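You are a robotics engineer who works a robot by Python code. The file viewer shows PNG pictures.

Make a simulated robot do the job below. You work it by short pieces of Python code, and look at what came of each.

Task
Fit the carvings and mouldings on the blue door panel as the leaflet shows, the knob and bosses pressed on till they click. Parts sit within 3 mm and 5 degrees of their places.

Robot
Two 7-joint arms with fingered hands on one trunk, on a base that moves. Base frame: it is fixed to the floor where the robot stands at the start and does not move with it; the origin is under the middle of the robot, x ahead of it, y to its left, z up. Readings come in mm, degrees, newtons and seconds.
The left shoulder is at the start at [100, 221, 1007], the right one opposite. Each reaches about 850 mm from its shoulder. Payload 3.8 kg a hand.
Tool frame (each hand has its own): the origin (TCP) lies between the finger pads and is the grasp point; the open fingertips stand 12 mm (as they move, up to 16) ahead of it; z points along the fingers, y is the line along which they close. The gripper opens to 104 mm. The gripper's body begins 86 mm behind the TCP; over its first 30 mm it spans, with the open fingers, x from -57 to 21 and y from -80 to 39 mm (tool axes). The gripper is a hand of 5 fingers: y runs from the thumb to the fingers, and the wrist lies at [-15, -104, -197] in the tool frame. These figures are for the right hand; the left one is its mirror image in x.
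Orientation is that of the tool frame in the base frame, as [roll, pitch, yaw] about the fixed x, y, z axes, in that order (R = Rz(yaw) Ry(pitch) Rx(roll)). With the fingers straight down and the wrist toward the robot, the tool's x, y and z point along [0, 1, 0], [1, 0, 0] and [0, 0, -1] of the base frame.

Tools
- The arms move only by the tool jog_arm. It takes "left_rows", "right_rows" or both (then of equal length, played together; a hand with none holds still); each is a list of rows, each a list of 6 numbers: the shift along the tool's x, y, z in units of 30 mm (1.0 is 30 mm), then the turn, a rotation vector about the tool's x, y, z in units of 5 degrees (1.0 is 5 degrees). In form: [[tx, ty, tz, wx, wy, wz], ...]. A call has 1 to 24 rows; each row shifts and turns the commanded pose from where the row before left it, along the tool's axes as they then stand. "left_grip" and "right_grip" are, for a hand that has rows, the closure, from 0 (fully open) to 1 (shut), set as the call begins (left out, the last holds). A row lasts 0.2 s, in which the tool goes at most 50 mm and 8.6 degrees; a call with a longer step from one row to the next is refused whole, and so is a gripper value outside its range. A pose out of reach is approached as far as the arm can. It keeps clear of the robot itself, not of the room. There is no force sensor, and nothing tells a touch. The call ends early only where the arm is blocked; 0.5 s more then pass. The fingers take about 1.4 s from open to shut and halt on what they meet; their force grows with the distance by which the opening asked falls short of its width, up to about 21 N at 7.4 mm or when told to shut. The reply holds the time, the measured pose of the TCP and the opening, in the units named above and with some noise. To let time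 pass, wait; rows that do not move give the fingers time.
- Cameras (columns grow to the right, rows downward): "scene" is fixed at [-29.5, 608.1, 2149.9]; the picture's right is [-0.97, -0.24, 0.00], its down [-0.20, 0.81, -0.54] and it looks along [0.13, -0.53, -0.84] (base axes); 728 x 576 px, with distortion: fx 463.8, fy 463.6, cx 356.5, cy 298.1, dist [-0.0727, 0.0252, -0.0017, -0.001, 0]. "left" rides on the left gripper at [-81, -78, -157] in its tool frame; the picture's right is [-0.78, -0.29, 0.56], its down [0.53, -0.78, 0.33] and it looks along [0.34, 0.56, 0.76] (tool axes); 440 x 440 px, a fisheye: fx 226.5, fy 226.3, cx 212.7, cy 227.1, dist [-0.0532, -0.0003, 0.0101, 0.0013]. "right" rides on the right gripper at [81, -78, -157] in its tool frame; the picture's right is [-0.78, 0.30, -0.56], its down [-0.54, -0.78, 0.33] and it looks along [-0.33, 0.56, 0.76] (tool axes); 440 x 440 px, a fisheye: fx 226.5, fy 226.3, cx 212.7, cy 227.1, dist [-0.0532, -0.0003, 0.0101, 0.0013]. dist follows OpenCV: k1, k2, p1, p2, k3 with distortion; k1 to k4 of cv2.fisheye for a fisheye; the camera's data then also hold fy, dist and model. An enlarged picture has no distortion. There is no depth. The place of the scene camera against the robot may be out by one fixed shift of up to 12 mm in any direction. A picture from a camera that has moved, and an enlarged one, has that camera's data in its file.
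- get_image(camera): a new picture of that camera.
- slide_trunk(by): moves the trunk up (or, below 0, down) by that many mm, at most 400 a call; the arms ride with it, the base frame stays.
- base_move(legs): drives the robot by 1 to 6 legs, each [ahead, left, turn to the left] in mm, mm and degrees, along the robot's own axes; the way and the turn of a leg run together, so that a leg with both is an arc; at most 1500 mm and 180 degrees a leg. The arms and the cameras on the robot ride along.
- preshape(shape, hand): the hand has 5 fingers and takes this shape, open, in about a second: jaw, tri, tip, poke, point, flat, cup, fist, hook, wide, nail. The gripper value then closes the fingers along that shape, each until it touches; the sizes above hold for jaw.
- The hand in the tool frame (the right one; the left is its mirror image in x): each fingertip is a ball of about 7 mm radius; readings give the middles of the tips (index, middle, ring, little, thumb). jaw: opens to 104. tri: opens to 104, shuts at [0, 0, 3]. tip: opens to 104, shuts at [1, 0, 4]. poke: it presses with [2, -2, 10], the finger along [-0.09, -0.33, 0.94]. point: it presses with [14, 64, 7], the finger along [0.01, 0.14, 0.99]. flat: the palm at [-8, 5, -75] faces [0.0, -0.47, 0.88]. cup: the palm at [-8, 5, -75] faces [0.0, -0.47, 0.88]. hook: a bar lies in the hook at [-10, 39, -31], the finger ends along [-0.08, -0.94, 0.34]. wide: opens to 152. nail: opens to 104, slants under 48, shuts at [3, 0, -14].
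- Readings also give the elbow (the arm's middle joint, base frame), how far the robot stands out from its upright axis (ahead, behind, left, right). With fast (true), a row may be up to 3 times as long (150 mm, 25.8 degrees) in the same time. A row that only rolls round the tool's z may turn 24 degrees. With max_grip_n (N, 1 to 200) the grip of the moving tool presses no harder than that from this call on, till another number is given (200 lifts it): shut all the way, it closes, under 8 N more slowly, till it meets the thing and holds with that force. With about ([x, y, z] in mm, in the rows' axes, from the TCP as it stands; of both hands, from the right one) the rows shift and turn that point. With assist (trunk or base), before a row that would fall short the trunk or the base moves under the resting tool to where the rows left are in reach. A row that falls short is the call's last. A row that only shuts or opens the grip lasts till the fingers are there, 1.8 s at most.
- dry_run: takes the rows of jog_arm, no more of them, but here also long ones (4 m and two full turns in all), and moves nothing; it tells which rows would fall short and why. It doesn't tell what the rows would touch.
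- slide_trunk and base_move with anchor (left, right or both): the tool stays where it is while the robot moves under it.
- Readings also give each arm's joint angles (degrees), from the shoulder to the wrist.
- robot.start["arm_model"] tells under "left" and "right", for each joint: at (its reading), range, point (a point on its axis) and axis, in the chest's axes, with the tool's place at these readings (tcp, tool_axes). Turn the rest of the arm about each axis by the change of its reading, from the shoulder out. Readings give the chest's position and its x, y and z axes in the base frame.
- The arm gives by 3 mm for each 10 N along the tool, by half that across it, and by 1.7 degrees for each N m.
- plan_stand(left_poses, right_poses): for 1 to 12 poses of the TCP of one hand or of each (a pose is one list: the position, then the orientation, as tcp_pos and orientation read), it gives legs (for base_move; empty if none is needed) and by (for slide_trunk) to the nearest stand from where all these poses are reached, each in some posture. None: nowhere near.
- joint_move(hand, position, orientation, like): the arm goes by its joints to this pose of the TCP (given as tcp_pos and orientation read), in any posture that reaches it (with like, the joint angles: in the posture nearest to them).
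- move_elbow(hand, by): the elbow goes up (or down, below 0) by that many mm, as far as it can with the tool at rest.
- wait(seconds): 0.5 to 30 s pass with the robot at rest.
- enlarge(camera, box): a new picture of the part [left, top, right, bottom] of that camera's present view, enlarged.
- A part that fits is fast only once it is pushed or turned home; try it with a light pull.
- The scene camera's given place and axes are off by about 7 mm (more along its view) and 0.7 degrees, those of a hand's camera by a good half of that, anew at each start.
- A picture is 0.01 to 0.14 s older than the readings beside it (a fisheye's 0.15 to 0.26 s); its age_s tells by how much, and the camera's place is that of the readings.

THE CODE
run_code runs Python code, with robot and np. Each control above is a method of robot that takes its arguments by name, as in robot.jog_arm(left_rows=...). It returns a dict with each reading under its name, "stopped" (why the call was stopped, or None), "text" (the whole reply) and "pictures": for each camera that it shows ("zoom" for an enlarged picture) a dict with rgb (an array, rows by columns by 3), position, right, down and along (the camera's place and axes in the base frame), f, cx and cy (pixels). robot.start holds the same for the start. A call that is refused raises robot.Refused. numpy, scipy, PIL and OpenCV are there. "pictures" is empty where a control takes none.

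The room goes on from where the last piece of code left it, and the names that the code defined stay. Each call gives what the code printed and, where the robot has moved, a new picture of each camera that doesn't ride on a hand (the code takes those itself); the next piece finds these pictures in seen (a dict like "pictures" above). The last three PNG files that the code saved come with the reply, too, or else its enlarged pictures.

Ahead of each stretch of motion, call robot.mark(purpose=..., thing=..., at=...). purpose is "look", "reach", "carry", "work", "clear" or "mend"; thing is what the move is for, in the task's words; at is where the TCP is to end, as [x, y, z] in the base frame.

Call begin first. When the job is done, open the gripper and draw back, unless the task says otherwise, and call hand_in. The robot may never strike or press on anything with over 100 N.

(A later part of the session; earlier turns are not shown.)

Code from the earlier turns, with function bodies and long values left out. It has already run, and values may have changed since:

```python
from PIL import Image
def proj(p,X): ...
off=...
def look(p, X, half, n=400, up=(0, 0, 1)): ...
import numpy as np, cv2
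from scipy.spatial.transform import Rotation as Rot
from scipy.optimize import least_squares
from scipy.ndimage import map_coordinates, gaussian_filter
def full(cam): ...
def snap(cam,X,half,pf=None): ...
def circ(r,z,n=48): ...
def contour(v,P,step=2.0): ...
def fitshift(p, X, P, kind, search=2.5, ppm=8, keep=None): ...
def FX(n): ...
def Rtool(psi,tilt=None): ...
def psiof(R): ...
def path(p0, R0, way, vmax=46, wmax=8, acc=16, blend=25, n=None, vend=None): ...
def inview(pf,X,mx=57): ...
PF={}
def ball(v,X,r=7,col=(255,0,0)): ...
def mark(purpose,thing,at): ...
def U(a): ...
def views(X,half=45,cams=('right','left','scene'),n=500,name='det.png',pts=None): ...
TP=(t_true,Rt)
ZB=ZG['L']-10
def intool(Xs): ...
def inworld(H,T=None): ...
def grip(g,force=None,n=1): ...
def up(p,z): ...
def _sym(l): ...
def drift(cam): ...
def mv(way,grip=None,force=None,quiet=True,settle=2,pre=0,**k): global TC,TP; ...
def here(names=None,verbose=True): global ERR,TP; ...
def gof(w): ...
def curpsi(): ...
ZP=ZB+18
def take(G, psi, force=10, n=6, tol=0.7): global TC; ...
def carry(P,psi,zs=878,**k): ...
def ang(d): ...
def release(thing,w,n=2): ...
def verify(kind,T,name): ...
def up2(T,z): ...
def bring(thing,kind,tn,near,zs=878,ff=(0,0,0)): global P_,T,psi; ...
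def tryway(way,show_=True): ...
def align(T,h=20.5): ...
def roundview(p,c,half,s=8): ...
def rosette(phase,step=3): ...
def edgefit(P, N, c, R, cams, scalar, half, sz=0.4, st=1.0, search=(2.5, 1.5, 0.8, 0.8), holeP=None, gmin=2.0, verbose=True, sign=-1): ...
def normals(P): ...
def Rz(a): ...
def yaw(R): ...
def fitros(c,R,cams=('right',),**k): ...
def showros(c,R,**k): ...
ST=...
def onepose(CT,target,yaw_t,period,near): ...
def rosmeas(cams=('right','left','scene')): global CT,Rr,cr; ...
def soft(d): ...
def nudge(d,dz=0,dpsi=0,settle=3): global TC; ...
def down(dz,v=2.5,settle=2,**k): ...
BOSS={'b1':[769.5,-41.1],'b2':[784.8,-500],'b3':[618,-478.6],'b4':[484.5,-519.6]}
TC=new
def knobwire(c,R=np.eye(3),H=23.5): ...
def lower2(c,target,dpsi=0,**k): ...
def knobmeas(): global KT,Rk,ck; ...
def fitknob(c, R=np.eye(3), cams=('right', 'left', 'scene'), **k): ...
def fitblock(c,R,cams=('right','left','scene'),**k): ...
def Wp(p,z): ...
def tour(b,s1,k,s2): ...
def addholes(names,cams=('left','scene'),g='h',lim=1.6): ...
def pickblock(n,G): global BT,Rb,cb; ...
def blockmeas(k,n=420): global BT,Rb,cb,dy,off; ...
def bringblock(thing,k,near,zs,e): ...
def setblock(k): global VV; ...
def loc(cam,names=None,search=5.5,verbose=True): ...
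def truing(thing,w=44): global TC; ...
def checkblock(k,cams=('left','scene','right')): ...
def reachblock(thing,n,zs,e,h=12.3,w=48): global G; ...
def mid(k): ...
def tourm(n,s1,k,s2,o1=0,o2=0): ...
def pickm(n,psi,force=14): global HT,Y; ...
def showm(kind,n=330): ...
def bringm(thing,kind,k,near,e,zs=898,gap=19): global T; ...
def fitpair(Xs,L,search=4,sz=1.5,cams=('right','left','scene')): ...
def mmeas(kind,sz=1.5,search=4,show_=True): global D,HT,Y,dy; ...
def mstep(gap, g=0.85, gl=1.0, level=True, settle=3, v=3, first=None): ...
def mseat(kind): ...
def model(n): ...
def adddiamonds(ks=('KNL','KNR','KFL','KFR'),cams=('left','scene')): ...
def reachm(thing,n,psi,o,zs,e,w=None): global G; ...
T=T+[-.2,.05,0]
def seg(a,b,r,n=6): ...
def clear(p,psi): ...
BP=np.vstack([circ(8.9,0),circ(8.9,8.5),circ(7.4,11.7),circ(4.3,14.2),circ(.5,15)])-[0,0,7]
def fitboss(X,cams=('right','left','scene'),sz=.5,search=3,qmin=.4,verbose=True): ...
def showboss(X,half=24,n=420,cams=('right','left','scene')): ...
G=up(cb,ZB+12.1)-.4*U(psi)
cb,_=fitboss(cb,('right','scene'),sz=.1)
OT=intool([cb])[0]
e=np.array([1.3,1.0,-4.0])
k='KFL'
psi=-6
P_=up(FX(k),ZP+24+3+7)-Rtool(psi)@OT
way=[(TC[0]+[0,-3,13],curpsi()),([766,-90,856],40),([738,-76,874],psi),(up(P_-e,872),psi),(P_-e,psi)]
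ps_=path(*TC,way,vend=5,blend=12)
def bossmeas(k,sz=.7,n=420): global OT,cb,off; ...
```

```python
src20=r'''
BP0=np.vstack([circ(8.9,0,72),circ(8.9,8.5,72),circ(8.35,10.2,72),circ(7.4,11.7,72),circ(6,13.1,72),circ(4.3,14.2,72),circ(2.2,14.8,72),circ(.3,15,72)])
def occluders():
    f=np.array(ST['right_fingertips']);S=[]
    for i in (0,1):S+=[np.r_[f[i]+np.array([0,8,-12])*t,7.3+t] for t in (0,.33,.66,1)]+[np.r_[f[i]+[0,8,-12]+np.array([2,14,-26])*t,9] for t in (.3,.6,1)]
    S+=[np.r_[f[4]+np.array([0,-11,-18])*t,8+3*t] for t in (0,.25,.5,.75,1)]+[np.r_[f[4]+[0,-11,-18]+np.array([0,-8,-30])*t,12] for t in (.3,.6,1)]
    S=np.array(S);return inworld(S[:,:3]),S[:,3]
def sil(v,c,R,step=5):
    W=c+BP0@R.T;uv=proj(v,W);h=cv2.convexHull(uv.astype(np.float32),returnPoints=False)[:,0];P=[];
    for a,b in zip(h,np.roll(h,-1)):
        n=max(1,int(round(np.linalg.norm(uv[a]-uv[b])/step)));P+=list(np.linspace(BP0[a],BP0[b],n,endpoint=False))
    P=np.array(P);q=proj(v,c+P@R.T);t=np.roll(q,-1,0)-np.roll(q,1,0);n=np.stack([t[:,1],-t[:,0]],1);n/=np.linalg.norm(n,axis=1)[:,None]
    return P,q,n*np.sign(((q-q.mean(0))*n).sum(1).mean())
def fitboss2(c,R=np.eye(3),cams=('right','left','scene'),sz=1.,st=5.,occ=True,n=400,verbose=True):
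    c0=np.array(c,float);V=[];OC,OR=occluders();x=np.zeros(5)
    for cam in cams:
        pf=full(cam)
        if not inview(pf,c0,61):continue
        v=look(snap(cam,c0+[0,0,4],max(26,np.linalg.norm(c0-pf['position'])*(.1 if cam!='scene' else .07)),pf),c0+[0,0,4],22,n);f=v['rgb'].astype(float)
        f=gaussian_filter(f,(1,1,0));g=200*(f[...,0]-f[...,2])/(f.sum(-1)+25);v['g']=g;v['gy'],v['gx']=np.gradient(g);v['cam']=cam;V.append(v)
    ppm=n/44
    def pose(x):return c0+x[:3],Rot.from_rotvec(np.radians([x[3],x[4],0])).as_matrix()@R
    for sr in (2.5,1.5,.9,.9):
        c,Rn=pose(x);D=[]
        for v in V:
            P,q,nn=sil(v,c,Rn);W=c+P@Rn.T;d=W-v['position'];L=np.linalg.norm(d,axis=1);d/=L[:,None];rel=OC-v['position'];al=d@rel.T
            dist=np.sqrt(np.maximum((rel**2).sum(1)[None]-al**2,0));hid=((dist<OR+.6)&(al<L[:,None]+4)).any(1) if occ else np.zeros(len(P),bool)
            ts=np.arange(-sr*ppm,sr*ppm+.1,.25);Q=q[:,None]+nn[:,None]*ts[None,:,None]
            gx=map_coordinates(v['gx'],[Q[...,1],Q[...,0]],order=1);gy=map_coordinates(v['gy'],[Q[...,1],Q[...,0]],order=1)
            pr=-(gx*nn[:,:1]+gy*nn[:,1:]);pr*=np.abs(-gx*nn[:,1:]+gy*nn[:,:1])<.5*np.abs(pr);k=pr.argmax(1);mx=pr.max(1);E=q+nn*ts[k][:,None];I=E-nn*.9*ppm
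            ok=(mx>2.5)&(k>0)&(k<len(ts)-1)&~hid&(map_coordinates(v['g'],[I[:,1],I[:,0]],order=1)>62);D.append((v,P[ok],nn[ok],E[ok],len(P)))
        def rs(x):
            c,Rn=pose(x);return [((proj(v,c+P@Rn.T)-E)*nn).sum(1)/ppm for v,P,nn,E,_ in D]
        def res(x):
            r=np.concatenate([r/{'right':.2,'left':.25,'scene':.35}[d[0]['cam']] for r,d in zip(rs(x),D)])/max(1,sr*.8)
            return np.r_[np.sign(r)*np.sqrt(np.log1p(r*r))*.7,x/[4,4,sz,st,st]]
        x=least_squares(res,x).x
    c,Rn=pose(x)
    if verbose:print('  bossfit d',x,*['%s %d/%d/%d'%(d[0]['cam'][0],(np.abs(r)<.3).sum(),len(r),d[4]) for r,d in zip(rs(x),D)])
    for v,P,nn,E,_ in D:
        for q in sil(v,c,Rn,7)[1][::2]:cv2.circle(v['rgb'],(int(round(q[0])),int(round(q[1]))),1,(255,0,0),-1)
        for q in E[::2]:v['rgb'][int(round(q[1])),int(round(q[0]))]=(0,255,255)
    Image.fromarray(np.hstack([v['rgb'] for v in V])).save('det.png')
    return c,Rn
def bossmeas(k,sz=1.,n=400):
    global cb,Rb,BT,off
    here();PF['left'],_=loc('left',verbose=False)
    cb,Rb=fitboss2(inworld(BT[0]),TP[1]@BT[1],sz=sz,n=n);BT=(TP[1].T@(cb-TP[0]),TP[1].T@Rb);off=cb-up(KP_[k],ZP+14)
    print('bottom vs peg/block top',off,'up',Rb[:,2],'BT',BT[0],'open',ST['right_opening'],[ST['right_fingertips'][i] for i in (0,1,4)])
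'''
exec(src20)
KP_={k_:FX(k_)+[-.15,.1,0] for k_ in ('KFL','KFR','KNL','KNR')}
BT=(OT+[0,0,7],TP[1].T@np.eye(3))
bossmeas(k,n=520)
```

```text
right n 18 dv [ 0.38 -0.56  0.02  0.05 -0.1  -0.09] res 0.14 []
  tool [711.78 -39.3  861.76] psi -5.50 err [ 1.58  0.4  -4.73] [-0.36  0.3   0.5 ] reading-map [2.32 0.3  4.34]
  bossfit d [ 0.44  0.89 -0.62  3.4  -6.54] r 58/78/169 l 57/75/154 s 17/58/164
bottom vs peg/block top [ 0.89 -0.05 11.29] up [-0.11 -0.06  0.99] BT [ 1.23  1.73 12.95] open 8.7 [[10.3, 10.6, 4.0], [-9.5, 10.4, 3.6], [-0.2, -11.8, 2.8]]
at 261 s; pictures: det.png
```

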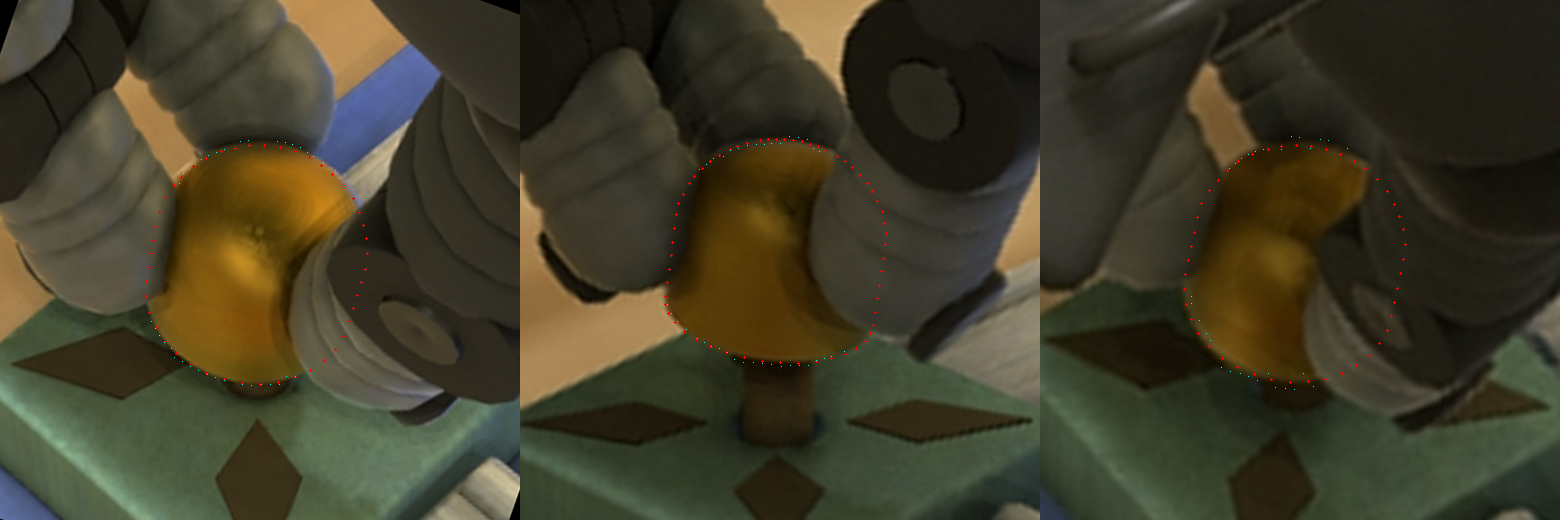

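```python
def bstep(z,gt=.85,gl=1.,settle=3,v=2.5,first=None):
    u=Rb[:,2];tl=np.cross(u,[0,0,1.]);tl=tl*gt if np.degrees(np.linalg.norm(tl))>2 else tl*0
    Rr=Rot.from_rotvec(tl).as_matrix();o=TP[0]-cb;dd=np.r_[soft(-off[:2])*gl,z-off[2]]+Rr@o-o;P=TC[0]+dd;R=Rr@TC[1];print('step',dd,'tilt',np.degrees(tl))
    if first is None:mv([(P,R)],vmax=v,wmax=2.5,acc=2,settle=settle)
    else:mv([(up(P,TC[0][2]-first),R),(P,R)],vmax=v,wmax=2.5,acc=2,blend=.3,settle=settle)
bstep(11.5)
bossmeas(k)
```

```text
step [0.77 0.68 0.35] tilt [-2.88  5.54  0.  ]
right n 22 dv [-0.21 -0.76 -0.05 -0.04 -0.07 -0.09] res 0.16 []
  tool [712.55 -38.73 862.32] psi -5.61 err [ 1.57  0.29 -4.52] [0.06 0.28 0.55] reading-map [ 1.95 -0.87  5.38]
  bossfit d [ 0.37 -0.42 -0.83  1.07 -2.18] r 29/41/94 l 39/48/122 s 7/21/96
bottom vs peg/block top [ 0.78 -0.47 10.89] up [-0.06 -0.03  1.  ] BT [ 0.9   2.22 13.75] open 8.1 [[9.6, 10.2, 4.6], [-10.3, 10.2, 2.9], [0.4, -11.5, 3.0]]
at 262 s; pictures: scene, det.png
```

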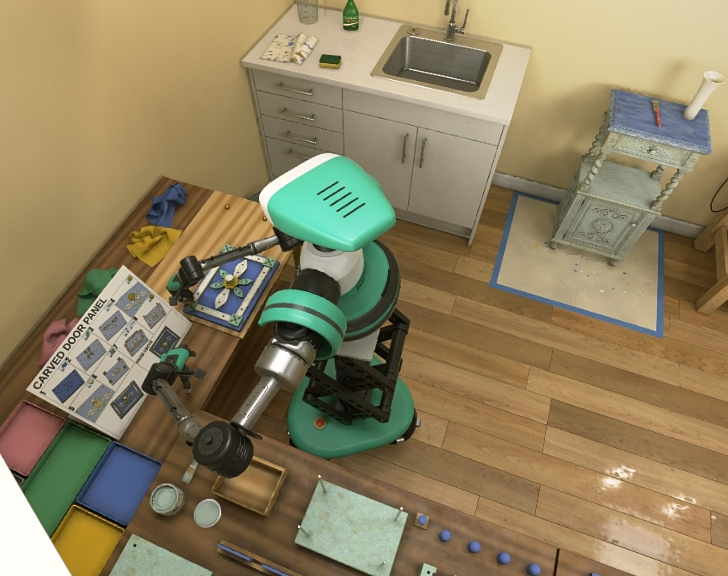

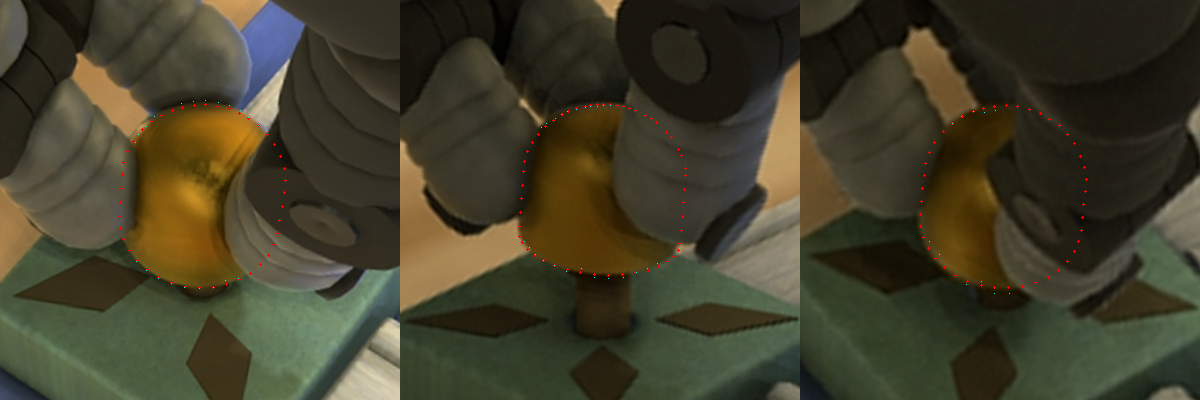

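```python
mark('work','first boss',up(KP_[k],ZP+27))
bstep(3.5,gt=0,gl=1.1,first=.6,settle=2)
bossmeas(k)
```

```text
step [-0.47  0.28 -7.39] tilt [-0.  0.  0.]
right n 20 dv [ 0.62 -0.74 -1.94 -0.03 -0.12  0.03] res 0.16 []
  tool [711.24 -38.86 855.55] psi -5.64 err [ 0.73 -0.13 -3.91] [0.1  0.22 0.51] reading-map [ 0.96 -1.24  3.75]
  bossfit d [ 0.31  1.02 -0.71  3.17 -2.84] r 20/33/96 l 47/53/122 s 8/25/96
bottom vs peg/block top [-0.21  0.42  3.41] up [-0.11 -0.09  0.99] BT [ 1.98  2.49 14.37] open 8.9 [[9.6, 10.2, 4.6], [-7.9, 11.3, 4.5], [-0.7, -10.9, 2.3]]
at 263 s; pictures: scene, det.png
```

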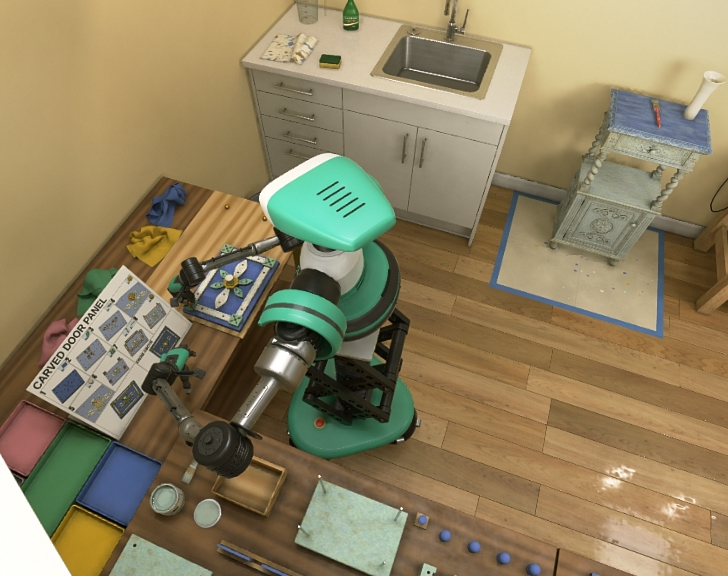

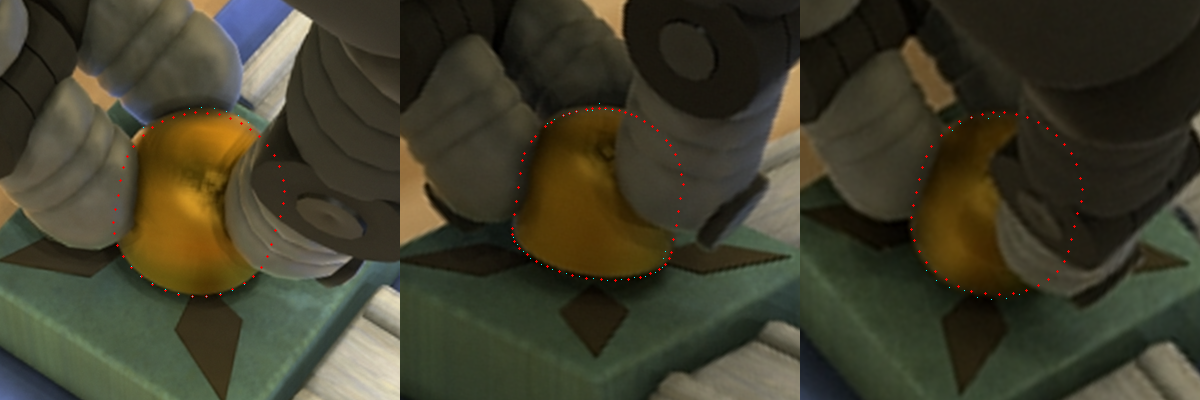

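```python
down(8,v=2.5,force=15,grip=1.0)
BT=(BT[0]-[0,0,1.],BT[1])
bossmeas(k,sz=2)
```

```text
right n 20 dv [ 0.01 -1.19 -0.04 -0.01 -0.13  0.  ] res 0.14 []
  tool [712.   -38.11 851.5 ] psi -5.63 err [1.49 0.63 0.04] [0.17 0.12 0.51] reading-map [ 2.   -1.09  3.7 ]
  bossfit d [-0.67 -1.11 -0.54 -1.02  7.91] r 19/20/96 l 49/56/124 s 17/23/98
bottom vs peg/block top [ 0.    0.13 -0.18] up [ 0.03 -0.07  1.  ] BT [ 0.84  1.99 14.03] open 9.9 [[8.2, 11.0, 4.4], [-8.8, 9.5, 3.0], [-0.7, -10.9, 2.3]]
at 265 s; pictures: scene, det.png
```

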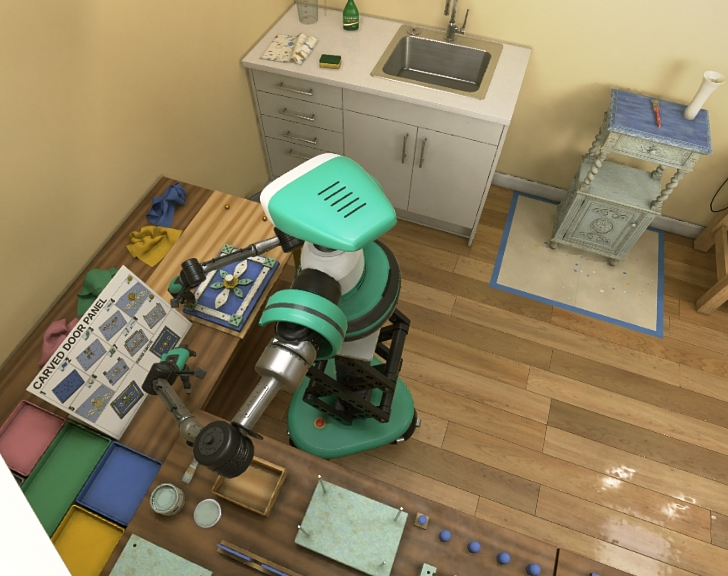

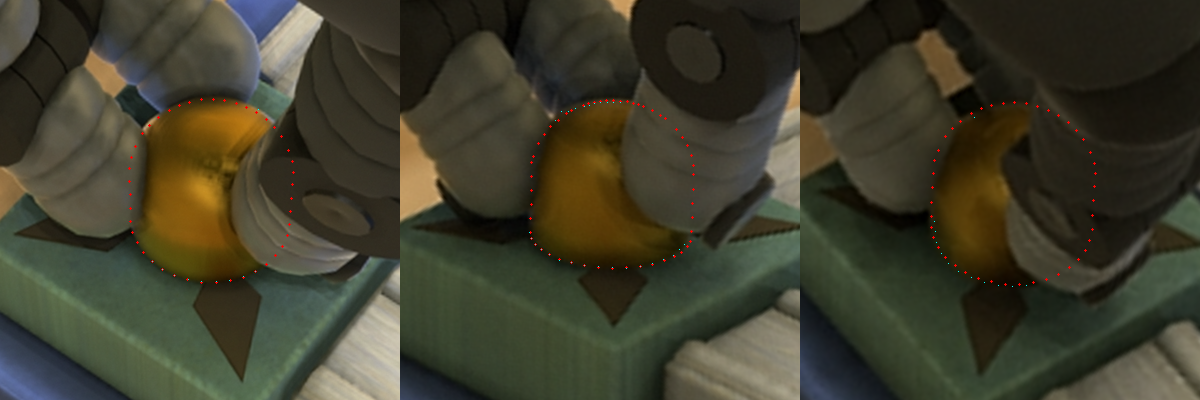

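```python
down(2.5,v=2.5,settle=1)
here(verbose=False);print('press err',ERR[0],ST['right_tcp_pos'])
mv([(TC[0]+[0,0,6.6],TC[1])],vmax=4,acc=4,settle=0)
mv([(TC[0]+[0,0,3.0],TC[1])],vmax=2,acc=2,pre=2,grip=1.0,force=2.5,settle=2)
BT=(BT[0]+[0,0,1.5],BT[1])
bossmeas(k,sz=2);drift('scene')
```

```text
press err [1.44 0.6  2.52] [713.9, -39.3, 855.1]
right n 20 dv [-1.33 -1.86 -0.63  0.02 -0.16 -0.03] res 0.14 []
  tool [712.1  -38.18 854.54] psi -5.64 err [ 1.59  0.56 -4.02] [0.11 0.24 0.51] reading-map [ 1.6  -0.12  5.16]
  bossfit d [-0.08 -0.1  -1.38 -2.17  1.91] r 30/32/96 l 46/58/124 s 21/28/99
bottom vs peg/block top [-0.15 -0.13 -0.02] up [ 0.06 -0.03  1.  ] BT [ 0.81  2.05 16.91] open 10.6 [[9.4, 11.7, 4.0], [-9.0, 11.5, 2.0], [-0.3, -11.1, 2.1]]
scene hole 29 [-0.2  -0.13] [0.14 0.13]
at 268 s; pictures: scene, det.png
```

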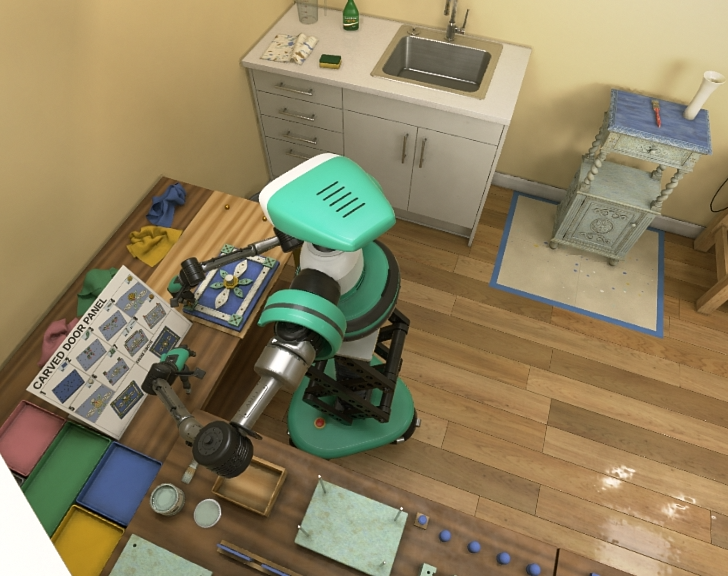

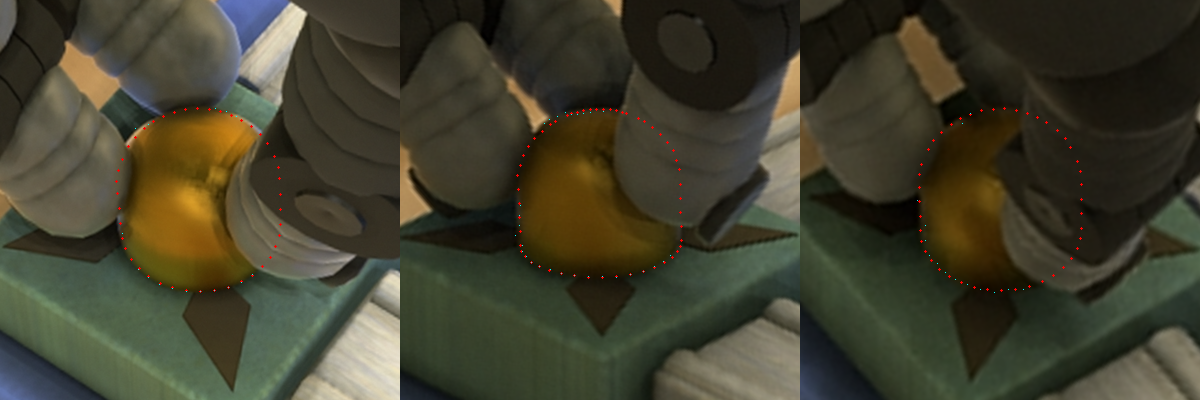

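```python
def tug(k,force=3.,lift=3.5):
    global BT
    mv([(TC[0]+[0,0,lift],TC[1])],vmax=2,acc=2,settle=2)
    BT=(TP[1].T@(up(KP_[k],ZP+14)-(TC[0]+ERR[0])),TP[1].T@np.eye(3));bossmeas(k,sz=2)
P_=up(KP_[k],ZP+14+11.6)-1.2*U(-6)-np.array([1.5,.5,-4.0])
mv([(P_,-6)],grip=gof(21),pre=2,vmax=3,wmax=3,acc=2,settle=0)
grip(1.0,3,n=7);here()
tug(k)
```

```text
open 13.9 tips [[9.3, 12.7, 4.3], [-9.1, 13.0, 3.5], [0.0, -13.8, 1.2]] tcp [711.9, -38.8, 854.0]
right n 15 dv [-0.67 -1.02 -0.16  0.02 -0.13 -0.06] res 0.11 []
  tool [711.56 -38.17 849.72] psi -5.79 err [ 1.59  0.47 -3.39] [0.02 0.1  0.21] reading-map [ 0.34 -0.63  4.28]
right n 15 dv [-0.28 -1.73 -0.05 -0.07 -0.12  0.01] res 0.11 []
  tool [711.29 -38.44 850.35] psi -5.77 err [ 1.32  0.21 -6.25] [-0.    0.32  0.23] reading-map [ 0.51 -0.46  4.85]
  bossfit d [0.33 0.24 2.61 3.17 3.51] r 29/41/98 l 56/63/124 s 14/29/99
bottom vs peg/block top [-0.03 -0.02 -0.27] up [ 0.07 -0.06  1.  ] BT [ 0.29  1.4  13.11] open 14.0 [[9.3, 12.7, 4.3], [-8.6, 12.0, 4.0], [0.0, -13.8, 1.2]]
at 274 s; pictures: scene, det.png
```

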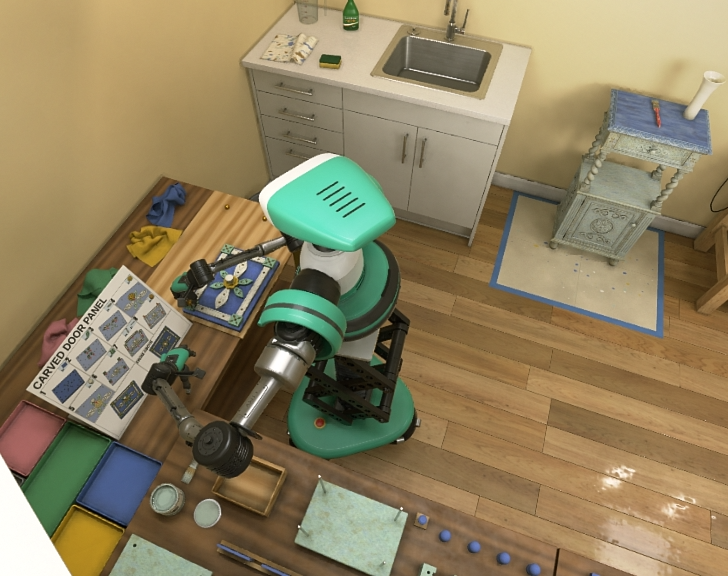

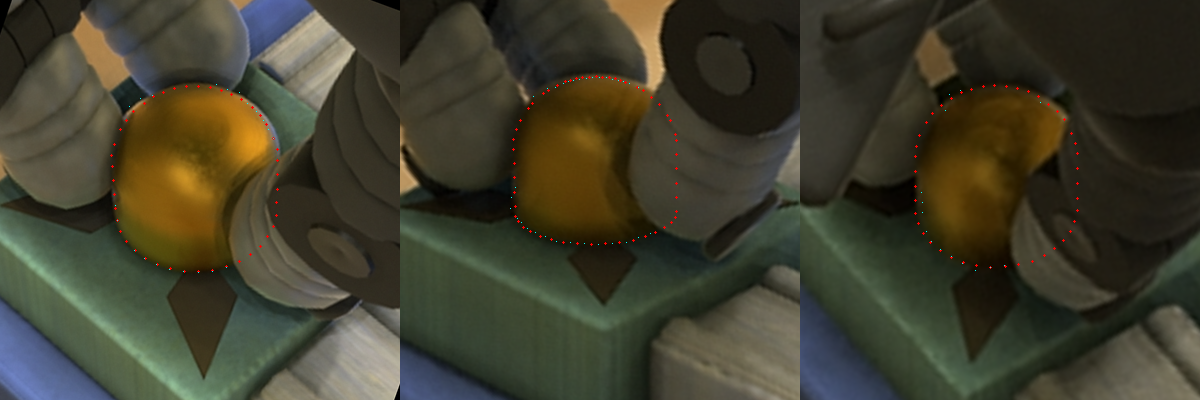

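```python
def reachboss(thing,b,psi,e,zs=882):
    global G,cb
    G=np.r_[BOSS[b],ZB+11.5]-.8*U(psi);mark('reach',thing,G)
    mv([(up(TC[0],zs),curpsi()),(up(G-e,zs-6),psi),(G-e+[0,0,1.],psi)],vend=5,settle=3,quiet=False,blend=18)
    here();cb,_=fitboss2(np.r_[BOSS[b],ZB],cams=('right','scene'),sz=.05,st=.05)
    G=up(cb,ZB+11.5)-.8*U(psi);print('to go',G-TP[0])
e=np.array([1.5,-.3,-3.6])
def tourb(b,s1,k,s2): return [(np.r_[BOSS[b],880]-e,s1),(np.r_[BOSS[b],817]-e,s1),(np.r_[BOSS[b],890]-e,s1),(up(FX(k),890)-e,s2),(up(FX(k),842)-e,s2),(up(FX(k),880)-e,s2)]
for s in (25,35,45,60):tryway([(up(TC[0],882),-6)]+tourb('b2',20,'KFR',20)+tourb('b3',20,'KNL',12)+tourb('b4',s,'KNR',s))
release('first boss',29)
reachboss('second boss','b2',20,e)
```

```text
right hand would fall short: row 14 (row 14: joint 4 at its end (1 is at the shoulder); short by 309.0 mm and 8.0 degrees; another posture of the arm reaches the last pose; with assist the robot looks for a place from which the rows are in reach)
every row is in reach
every row is in reach
every row is in reach
open 29.1 tips [[9.2, 21.3, 4.6], [-9.1, 20.5, 3.9], [0.6, -22.0, 2.8]] tcp [712.4, -39.0, 857.0]
t 279.6 right [ 786.2 -499.9  822.4] rpy [-179.7, -0.1, 110.3] psi 20.3 open 29.1 q [ 42  44 -25  55  70 -55 -36] elb [ 374 -482 1065] 
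   tips [[9.2, 21.3, 4.6], [-9.1, 20.5, 3.9], [-24.5, -6.8, -55.3], [-36.4, -7.6, -62.4], [0.6, -22.0, 2.8]]
right loc: only 0
  tool [ 784.88 -499.77  818.64] psi 20.39 err [ 2.33  0.2  -2.97] [0.02 0.19 0.39] reading-map [ 1.32 -0.13  3.76]
  bossfit d [ 0.38 -0.18 -0.   -0.    0.  ] r 83/96/96 s 36/81/104
to go [-0.45 -0.68 -1.63]
at 280 s; pictures: scene, det.png
```

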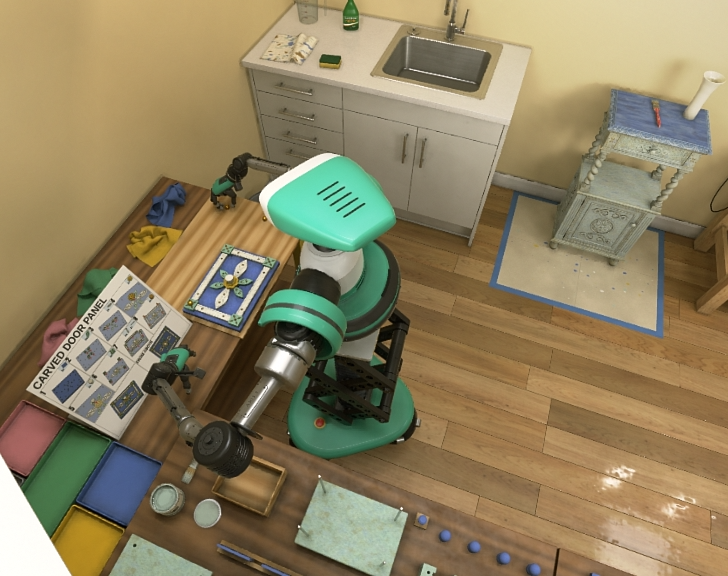

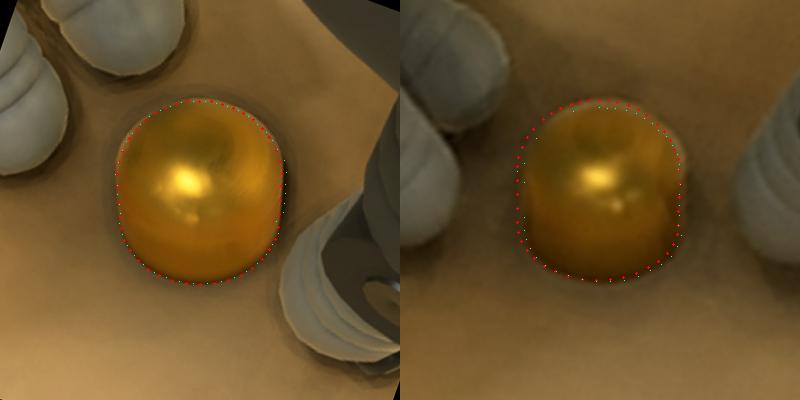

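```python
PF['left'],_=loc('left')
tips=inworld(ST['right_fingertips'])
VV=views(up(cb,ZB+9),32,('left','scene'),600,None)
for v in VV:
    for i,r in ((0,6.6),(1,6.6),(4,7.3)):ball(v,tips[i],r)
    c_,_=contour(v,np.r_[BOSS['b2'],ZB]+BP0,8)
    for q in c_:cv2.circle(v['rgb'],(int(round(q[0])),int(round(q[1]))),1,(0,255,255),-1)
Image.fromarray(np.hstack([v['rgb'] for v in VV])).save('det.png')
```

```text
left n 26 dv [-0.71  0.11 -1.67  0.01  0.06  0.08] res 0.15 []
at 280 s; pictures: det.png
```

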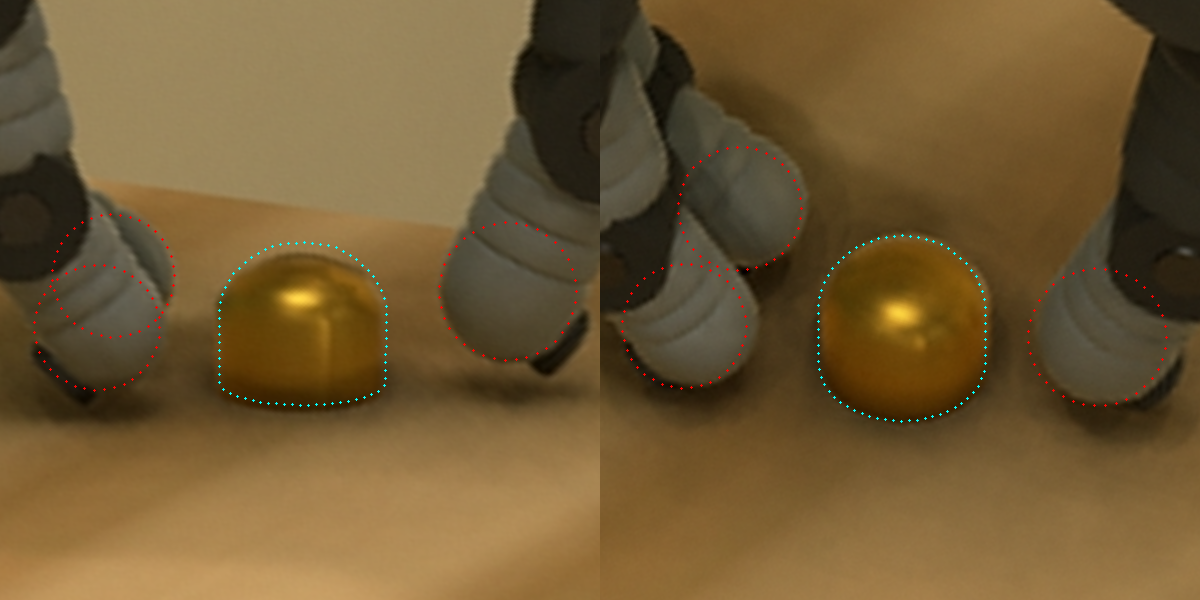

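```python
BP0=np.vstack([circ(8.95,0,72),circ(8.95,8.3,72),circ(8.45,9.9,72),circ(7.5,11.3,72),circ(6,12.6,72),circ(4.3,13.5,72),circ(2.2,14.1,72),circ(.3,14.3,72)])
def pickboss(dz=0):
    global cb,BT
    take(G+[0,0,dz],psiof(TP[1]),7,7);here(verbose=False)
    cb,R_=fitboss2(up(cb,ZB),cams=('right',),sz=.05,st=.05);BT=(TP[1].T@(cb-TP[0]),TP[1].T@R_);print('BT',BT[0])
    return 8<ST['right_opening']<17
def bringboss(thing,k,psi,e,zs=880):
    P_=up(KP_[k],ZP+24+2.8)-Rtool(psi)@BT[0]
    mark('carry',thing,P_-[0,0,13]);carry(P_-e,psi-.3,zs,quiet=False,blend=18);bossmeas(k)
k='KFR'
if pickboss(-.3): bringboss('second boss',k,20,np.array([1.5,.4,-3.3]))
```

```text
corr [ 0.    0.   -1.93] 0 open 10.7 tips [[8.2, 10.1, 3.9], [-8.5, 11.8, 3.0], [0.0, -14.9, 2.7]]
right loc: only 0
  bossfit d [ 1.3  -2.11  0.   -0.    0.  ] r 47/47/94
BT [-1.12 -0.62 10.93]
t 284.6 right [ 686.  -287.7  864.9] rpy [-179.7, -0.1, 110.3] psi 20.3 open 10.5 q [ 23  50 -30 109  44 -61  16] elb [ 310 -502 1041] 
   tips [[8.2, 10.1, 3.9], [-8.5, 11.8, 3.0], [-24.6, -2.7, -66.4], [-36.6, -5.2, -70.6], [0.0, -14.9, 2.7]]
right n 18 dv [-1.53 -0.34 -1.47 -0.14  0.05 -0.06] res 0.11 []
  tool [ 685.13 -286.22  860.03] psi 20.25 err [ 0.73  0.16 -4.51] [-0.05  0.27  0.55] reading-map [ 0.87 -1.48  4.87]
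  bossfit d [ 0.61 -0.11 -0.44  0.14 -1.04] r 26/27/94 l 56/61/124 s 23/34/98
bottom vs peg/block top [-0.21 -0.36 11.15] up [-0.02  0.    1.  ] BT [-1.44 -0.09 11.37] open 10.5 [[8.2, 10.1, 3.9], [-8.5, 11.8, 3.0], [0.0, -14.9, 2.7]]
at 285 s; pictures: scene, det.png
```

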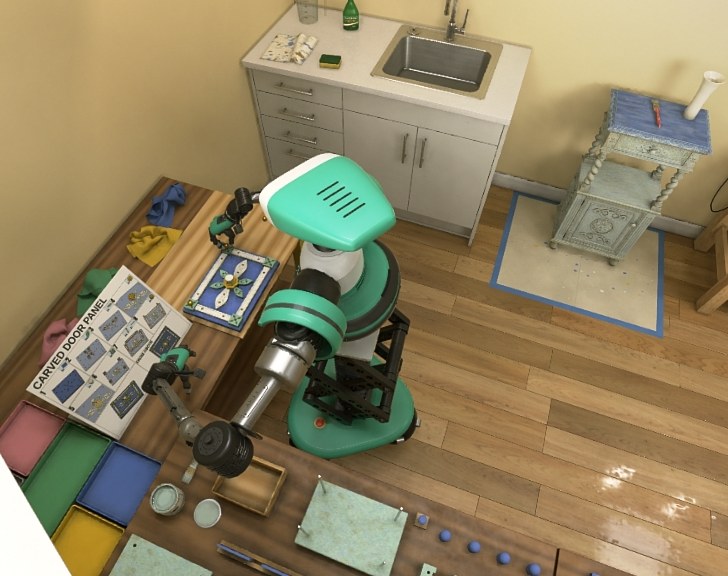

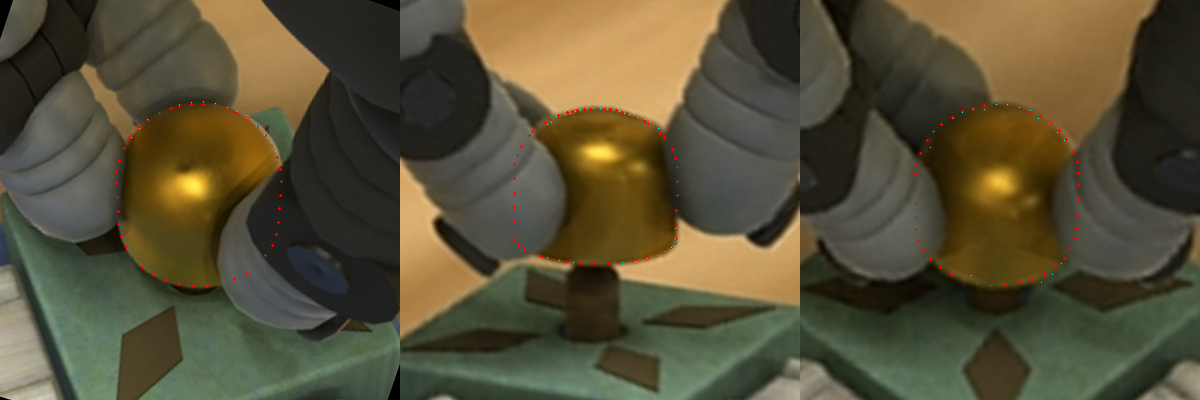

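```python
def pressboss(thing,k):
    global BT
    mark('work',thing,up(KP_[k],ZP+25.5))
    z0=BT[0][2];bstep(4,gt=0,gl=.9,first=.5,settle=2);bossmeas(k)
    if BT[0][2]<z0-1 or np.linalg.norm(off[:2])>1.2:print('not entered');return False
    e0=ERR[0][2];down(off[2]+6.3,v=3,force=16,grip=1.0)
    bossmeas(k,sz=2);print('press N',(ERR[0][2]-e0)/.3);return e0
e0=pressboss('second boss',k)
```

```text
step [ 0.1   0.18 -7.15] tilt [ 0.  0. -0.]
right n 18 dv [-1.04 -0.53 -1.24 -0.14  0.05 -0.07] res 0.11 []
  tool [ 686.02 -285.14  853.81] psi 20.26 err [ 1.53  1.06 -3.57] [-0.03  0.25  0.56] reading-map [ 1.58 -0.46  3.99]
  bossfit d [-0.32 -0.59  0.08 -4.55  0.13] r 22/35/92 l 50/51/122 s 21/39/96
bottom vs peg/block top [0.37 0.13 5.02] up [-0.01  0.08  1.  ] BT [-1.88 -0.59 11.29] open 9.9 [[8.2, 10.1, 3.9], [-8.5, 11.8, 3.0], [0.0, -14.9, 2.7]]
right n 15 dv [-2.02 -0.61 -0.19 -0.12  0.04 -0.07] res 0.11 []
  tool [ 686.38 -286.08  849.44] psi 20.24 err [1.88 0.12 3.37] [ 0.05 -0.11  0.54] reading-map [ 1.82 -0.92  4.66]
  bossfit d [-0.    0.67  0.82  2.98 -0.22] r 17/32/94 l 27/35/122 s 25/32/98
bottom vs peg/block top [ 0.79 -0.13  1.46] up [-0.02  0.03  1.  ] BT [-1.25 -0.36 10.47] open 7.8 [[8.6, 9.2, 3.8], [-8.0, 9.5, 3.6], [0.1, -13.3, 2.2]]
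press N 23.148491944865555
at 287 s; pictures: scene, det.png
```

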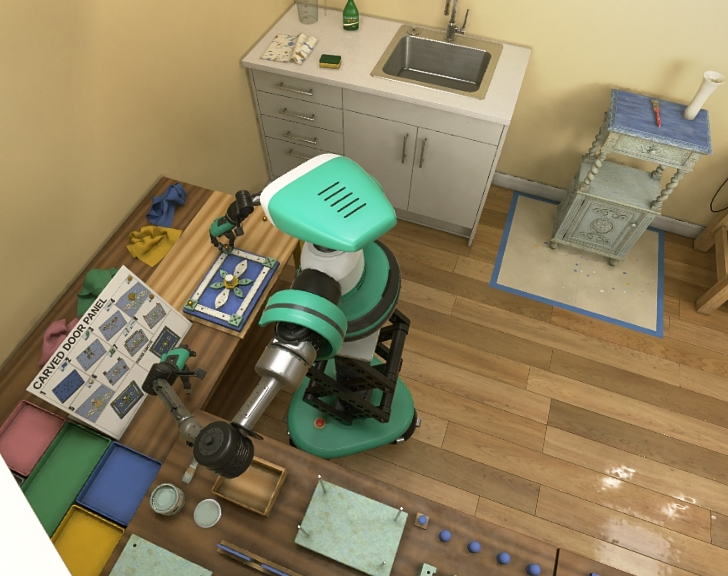

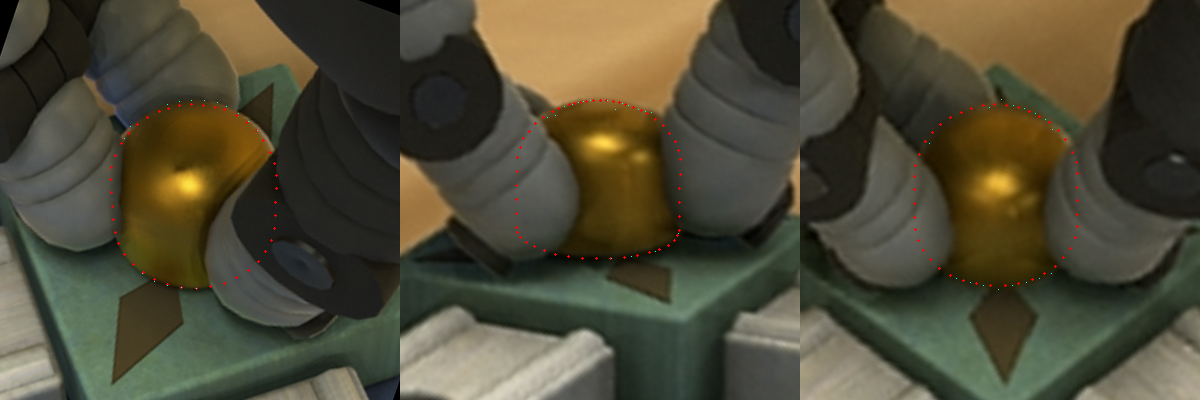

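```python
mark('mend','second boss',up(KP_[k],ZP+28))
e1=np.array([1.6,.5,-3.6])
P_=up(KP_[k],ZP+14+15.6)-1.0*U(20)-e1
mv([(P_,TC[1])],grip=gof(18),vmax=4,acc=3,settle=1)
grip(1.0,14,n=4)
mark('work','second boss',up(KP_[k],ZP+28))
here();e0=ERR[0][2]
down(7.5,v=3)
BT=(np.array([0,1.,14]),TP[1].T@np.eye(3));bossmeas(k,sz=2);print('press N',(ERR[0][2]-e0)/.3)
```

```text
open 8.6 tips [[9.4, 11.5, 4.3], [-9.7, 8.7, 2.5], [-0.7, -12.9, 3.3]] tcp [686.8, -289.6, 859.0]
right n 17 dv [-0.44 -1.36 -0.38 -0.16  0.1  -0.04] res 0.11 []
  tool [ 685.32 -288.88  853.25] psi 20.22 err [ 2.17 -0.79 -3.45] [-0.08  0.28  0.52] reading-map [ 1.48 -0.72  5.75]
right n 17 dv [-1.24 -1.28 -2.09 -0.16  0.08 -0.06] res 0.11 []
  tool [ 684.64 -289.21  850.88] psi 20.13 err [ 1.49 -1.12  1.67] [-0.12 -0.1   0.43] reading-map [0.96 0.91 4.22]
  bossfit d [ 0.44  2.34  1.44  3.42 -2.02] r 19/23/94 l 49/57/128 s 17/37/98
bottom vs peg/block top [0.36 0.69 0.82] up [-0.04 -0.06  1.  ] BT [ 2.04  2.22 12.55] open 7.7 [[10.1, 10.8, 3.5], [-9.5, 7.5, 3.2], [-1.1, -11.7, 2.1]]
press N 17.08774920978423
at 292 s; pictures: scene, det.png
```

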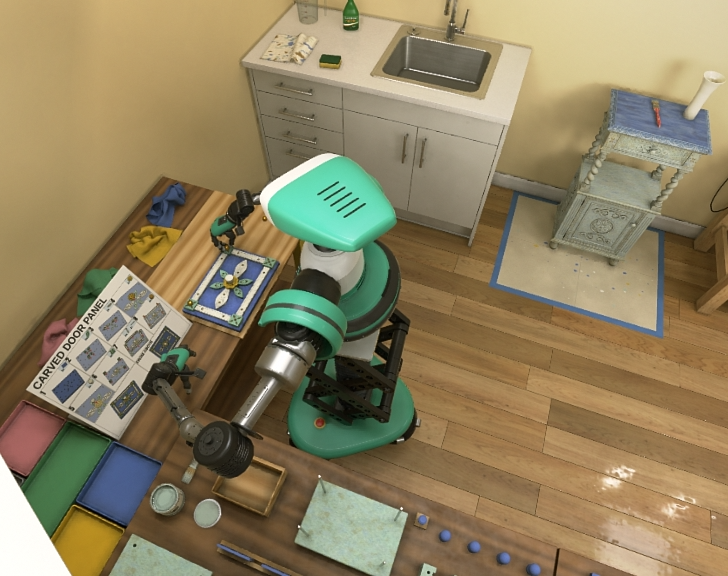

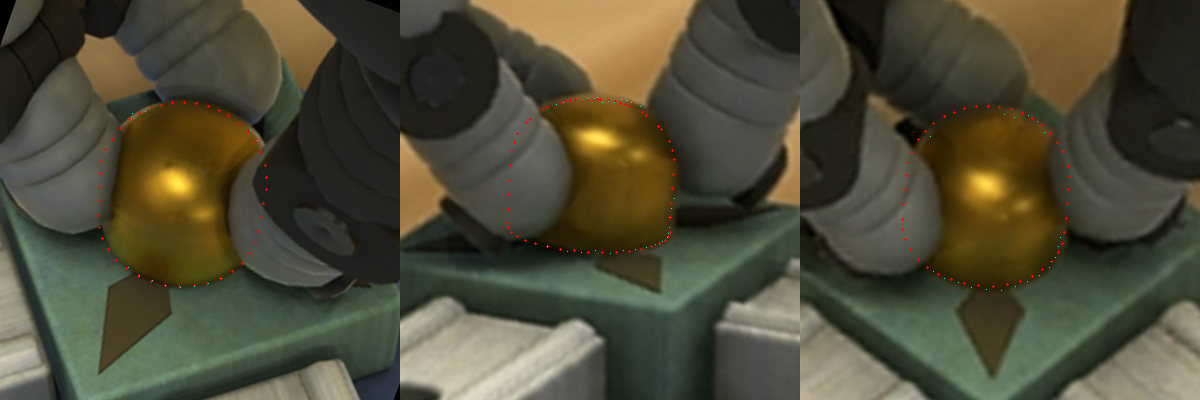

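```python
import inspect
views(up(KP_['KFR'],ZP+20),half=35,n=600)
print(ST['right_opening'], [k for k in ST.keys()])
print(ST['text'])
```

```text
7.7 ['stopped', 'text', 't', 'left_tcp_pos', 'left_orientation', 'left_opening', 'left_shape', 'left_fingertips', 'left_joint angles', 'left_elbow', 'right_tcp_pos', 'right_orientation', 'right_opening', 'right_shape', 'right_fingertips', 'right_joint angles', 'right_elbow', "right joints allow a turn about the tool's z of", 'trunk travel left (down, up)', 'robot x, y, heading', 'stands out', 'chest position', 'chest axes', 'pictures']
t: 291.6
left_tcp_pos: [590.3, 199.0, 878.9]
left_orientation: [-179.9, 0.0, 20.1]
left_opening: 103.7
left_shape: jaw
left_fingertips: [[-5.9, 58.4, 3.2], [11.5, 59.5, 4.2], [27.8, 60.1, -0.7], [43.0, 58.0, -18.7], [0.0, -58.7, 2.5]]
left_joint angles: [80.5, 80.4, -99.5, 110.4, 111.7, -43.6, -56.5]
left_elbow: [292.9, 439.0, 1195.3]
right_tcp_pos: [685.6, -288.3, 855.1]
right_orientation: [180.0, 0.0, 110.2]
right_opening: 7.7
right_shape: tri
right_fingertips: [[10.1, 10.8, 3.5], [-9.5, 7.5, 3.2], [-24.7, -4.9, -65.9], [-37.0, -5.5, -71.2], [-1.1, -11.7, 2.1]]
right_joint angles: [22.4, 50.1, -30.5, 108.1, 43.1, -59.6, 15.3]
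right_elbow: [306.9, -498.7, 1039.7]
right joints allow a turn about the tool's z of: [130.0, -180.0]
trunk travel left (down, up): [-294.0, 163.0]
robot x, y, heading: [191.8, -64.6, 0.1]
stands out: [549.0, 368.0, 570.0, 516.0]
chest position: [179.8, -64.4, 1223.1]
chest axes: [[0.9975, 0.0001, -0.0702], [-0.0001, 1.0, 0.0], [0.0702, 0.0, 0.9975]]
at 292 s; pictures: det.png
```

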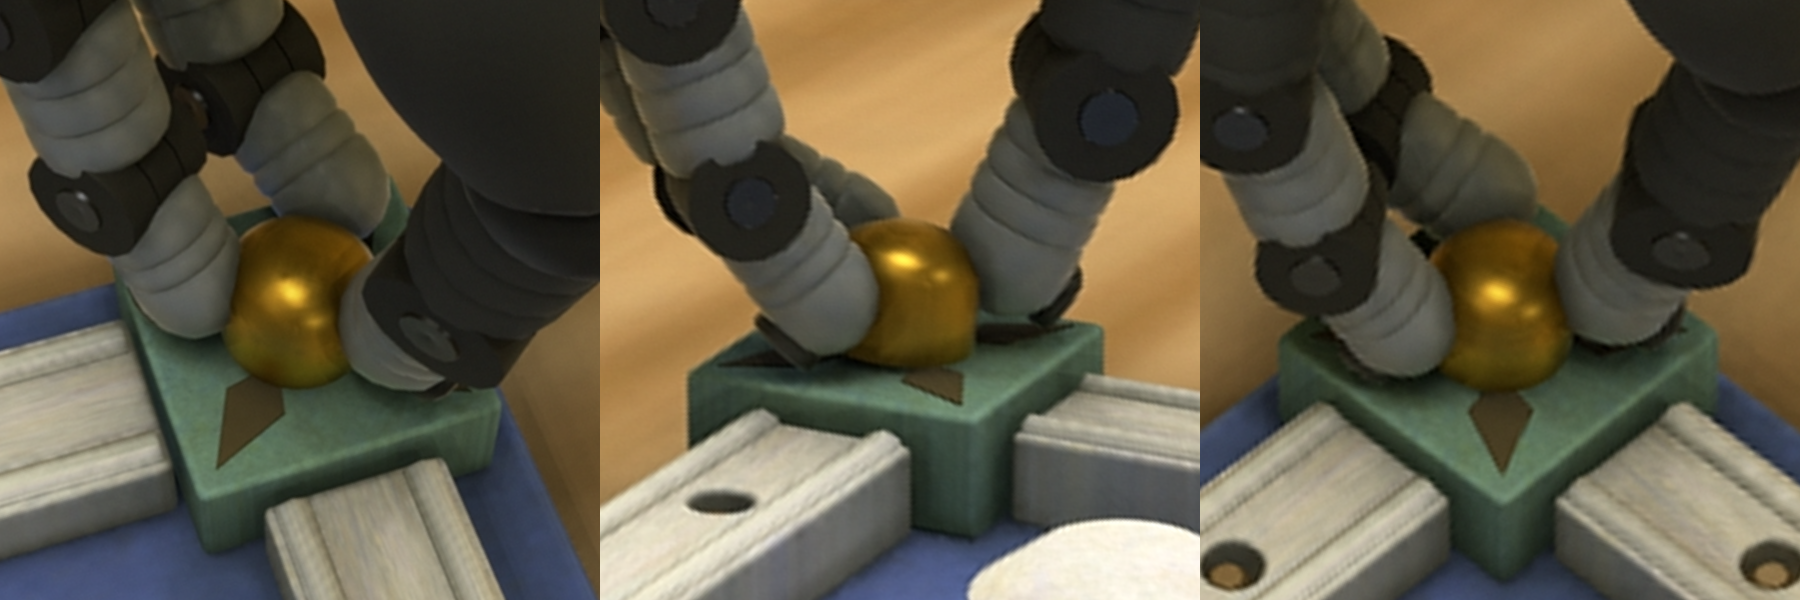

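```python
k='KFR'
mark('work','boss on the far right corner block',up(KP_[k],ZP+14+22))
e=np.array([1.4,-0.6,-3.5])
P=up(KP_[k],ZP+14+26.5)-e
mv([(up(TC[0],TC[0][2]+7),TC[1]),(P,TC[1])],grip=gof(17),pre=1,vmax=5,acc=3,blend=2,settle=0)
grip(1.0,force=21,n=3)
here()
print(ST['right_fingertips'],ST['right_opening'])
BT=(TP[1].T@(up(KP_[k],ZP+14.5)-TP[0]),TP[1].T@np.eye(3))
bossmeas(k,sz=2)
views(up(KP_['KFR'],ZP+26),half=35,n=600)
```

```text
open 0.0 tips [[10.2, 1.1, 2.6], [-9.0, 0.4, 1.8], [0.9, -1.1, 1.0]] tcp [686.7, -286.8, 867.6]
right n 17 dv [-1.23 -0.81 -0.52 -0.05  0.09 -0.01] res 0.10 []
  tool [ 685.47 -287.24  863.4 ] psi 20.16 err [ 1.18 -0.59 -4.1 ] [-0.06  0.24  0.46] reading-map [1.23 0.44 4.2 ]
[[10.2, 1.1, 2.6], [-9.0, 0.4, 1.8], [-23.6, -7.8, -60.7], [-35.9, -7.7, -66.9], [0.9, -1.1, 1.0]] 0.0
right n 17 dv [-1.22 -0.81 -0.52 -0.05  0.09 -0.01] res 0.11 []
  tool [ 685.48 -287.24  863.4 ] psi 20.16 err [ 1.18 -0.59 -4.1 ] [-0.06  0.24  0.46] reading-map [1.22 0.44 4.2 ]
  bossfit d [-0.02 -0.03  0.18 -0.02  0.63] r 32/32/94 l 67/85/124 s 17/43/98
bottom vs peg/block top [-0.02 -0.03  0.68] up [0.01 0.   1.  ] BT [-0.12  0.28 25.22] open 0.0 [[10.2, 1.1, 2.6], [-9.0, 0.4, 1.8], [0.9, -1.1, 1.0]]
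at 296 s; pictures: scene, det.png
```

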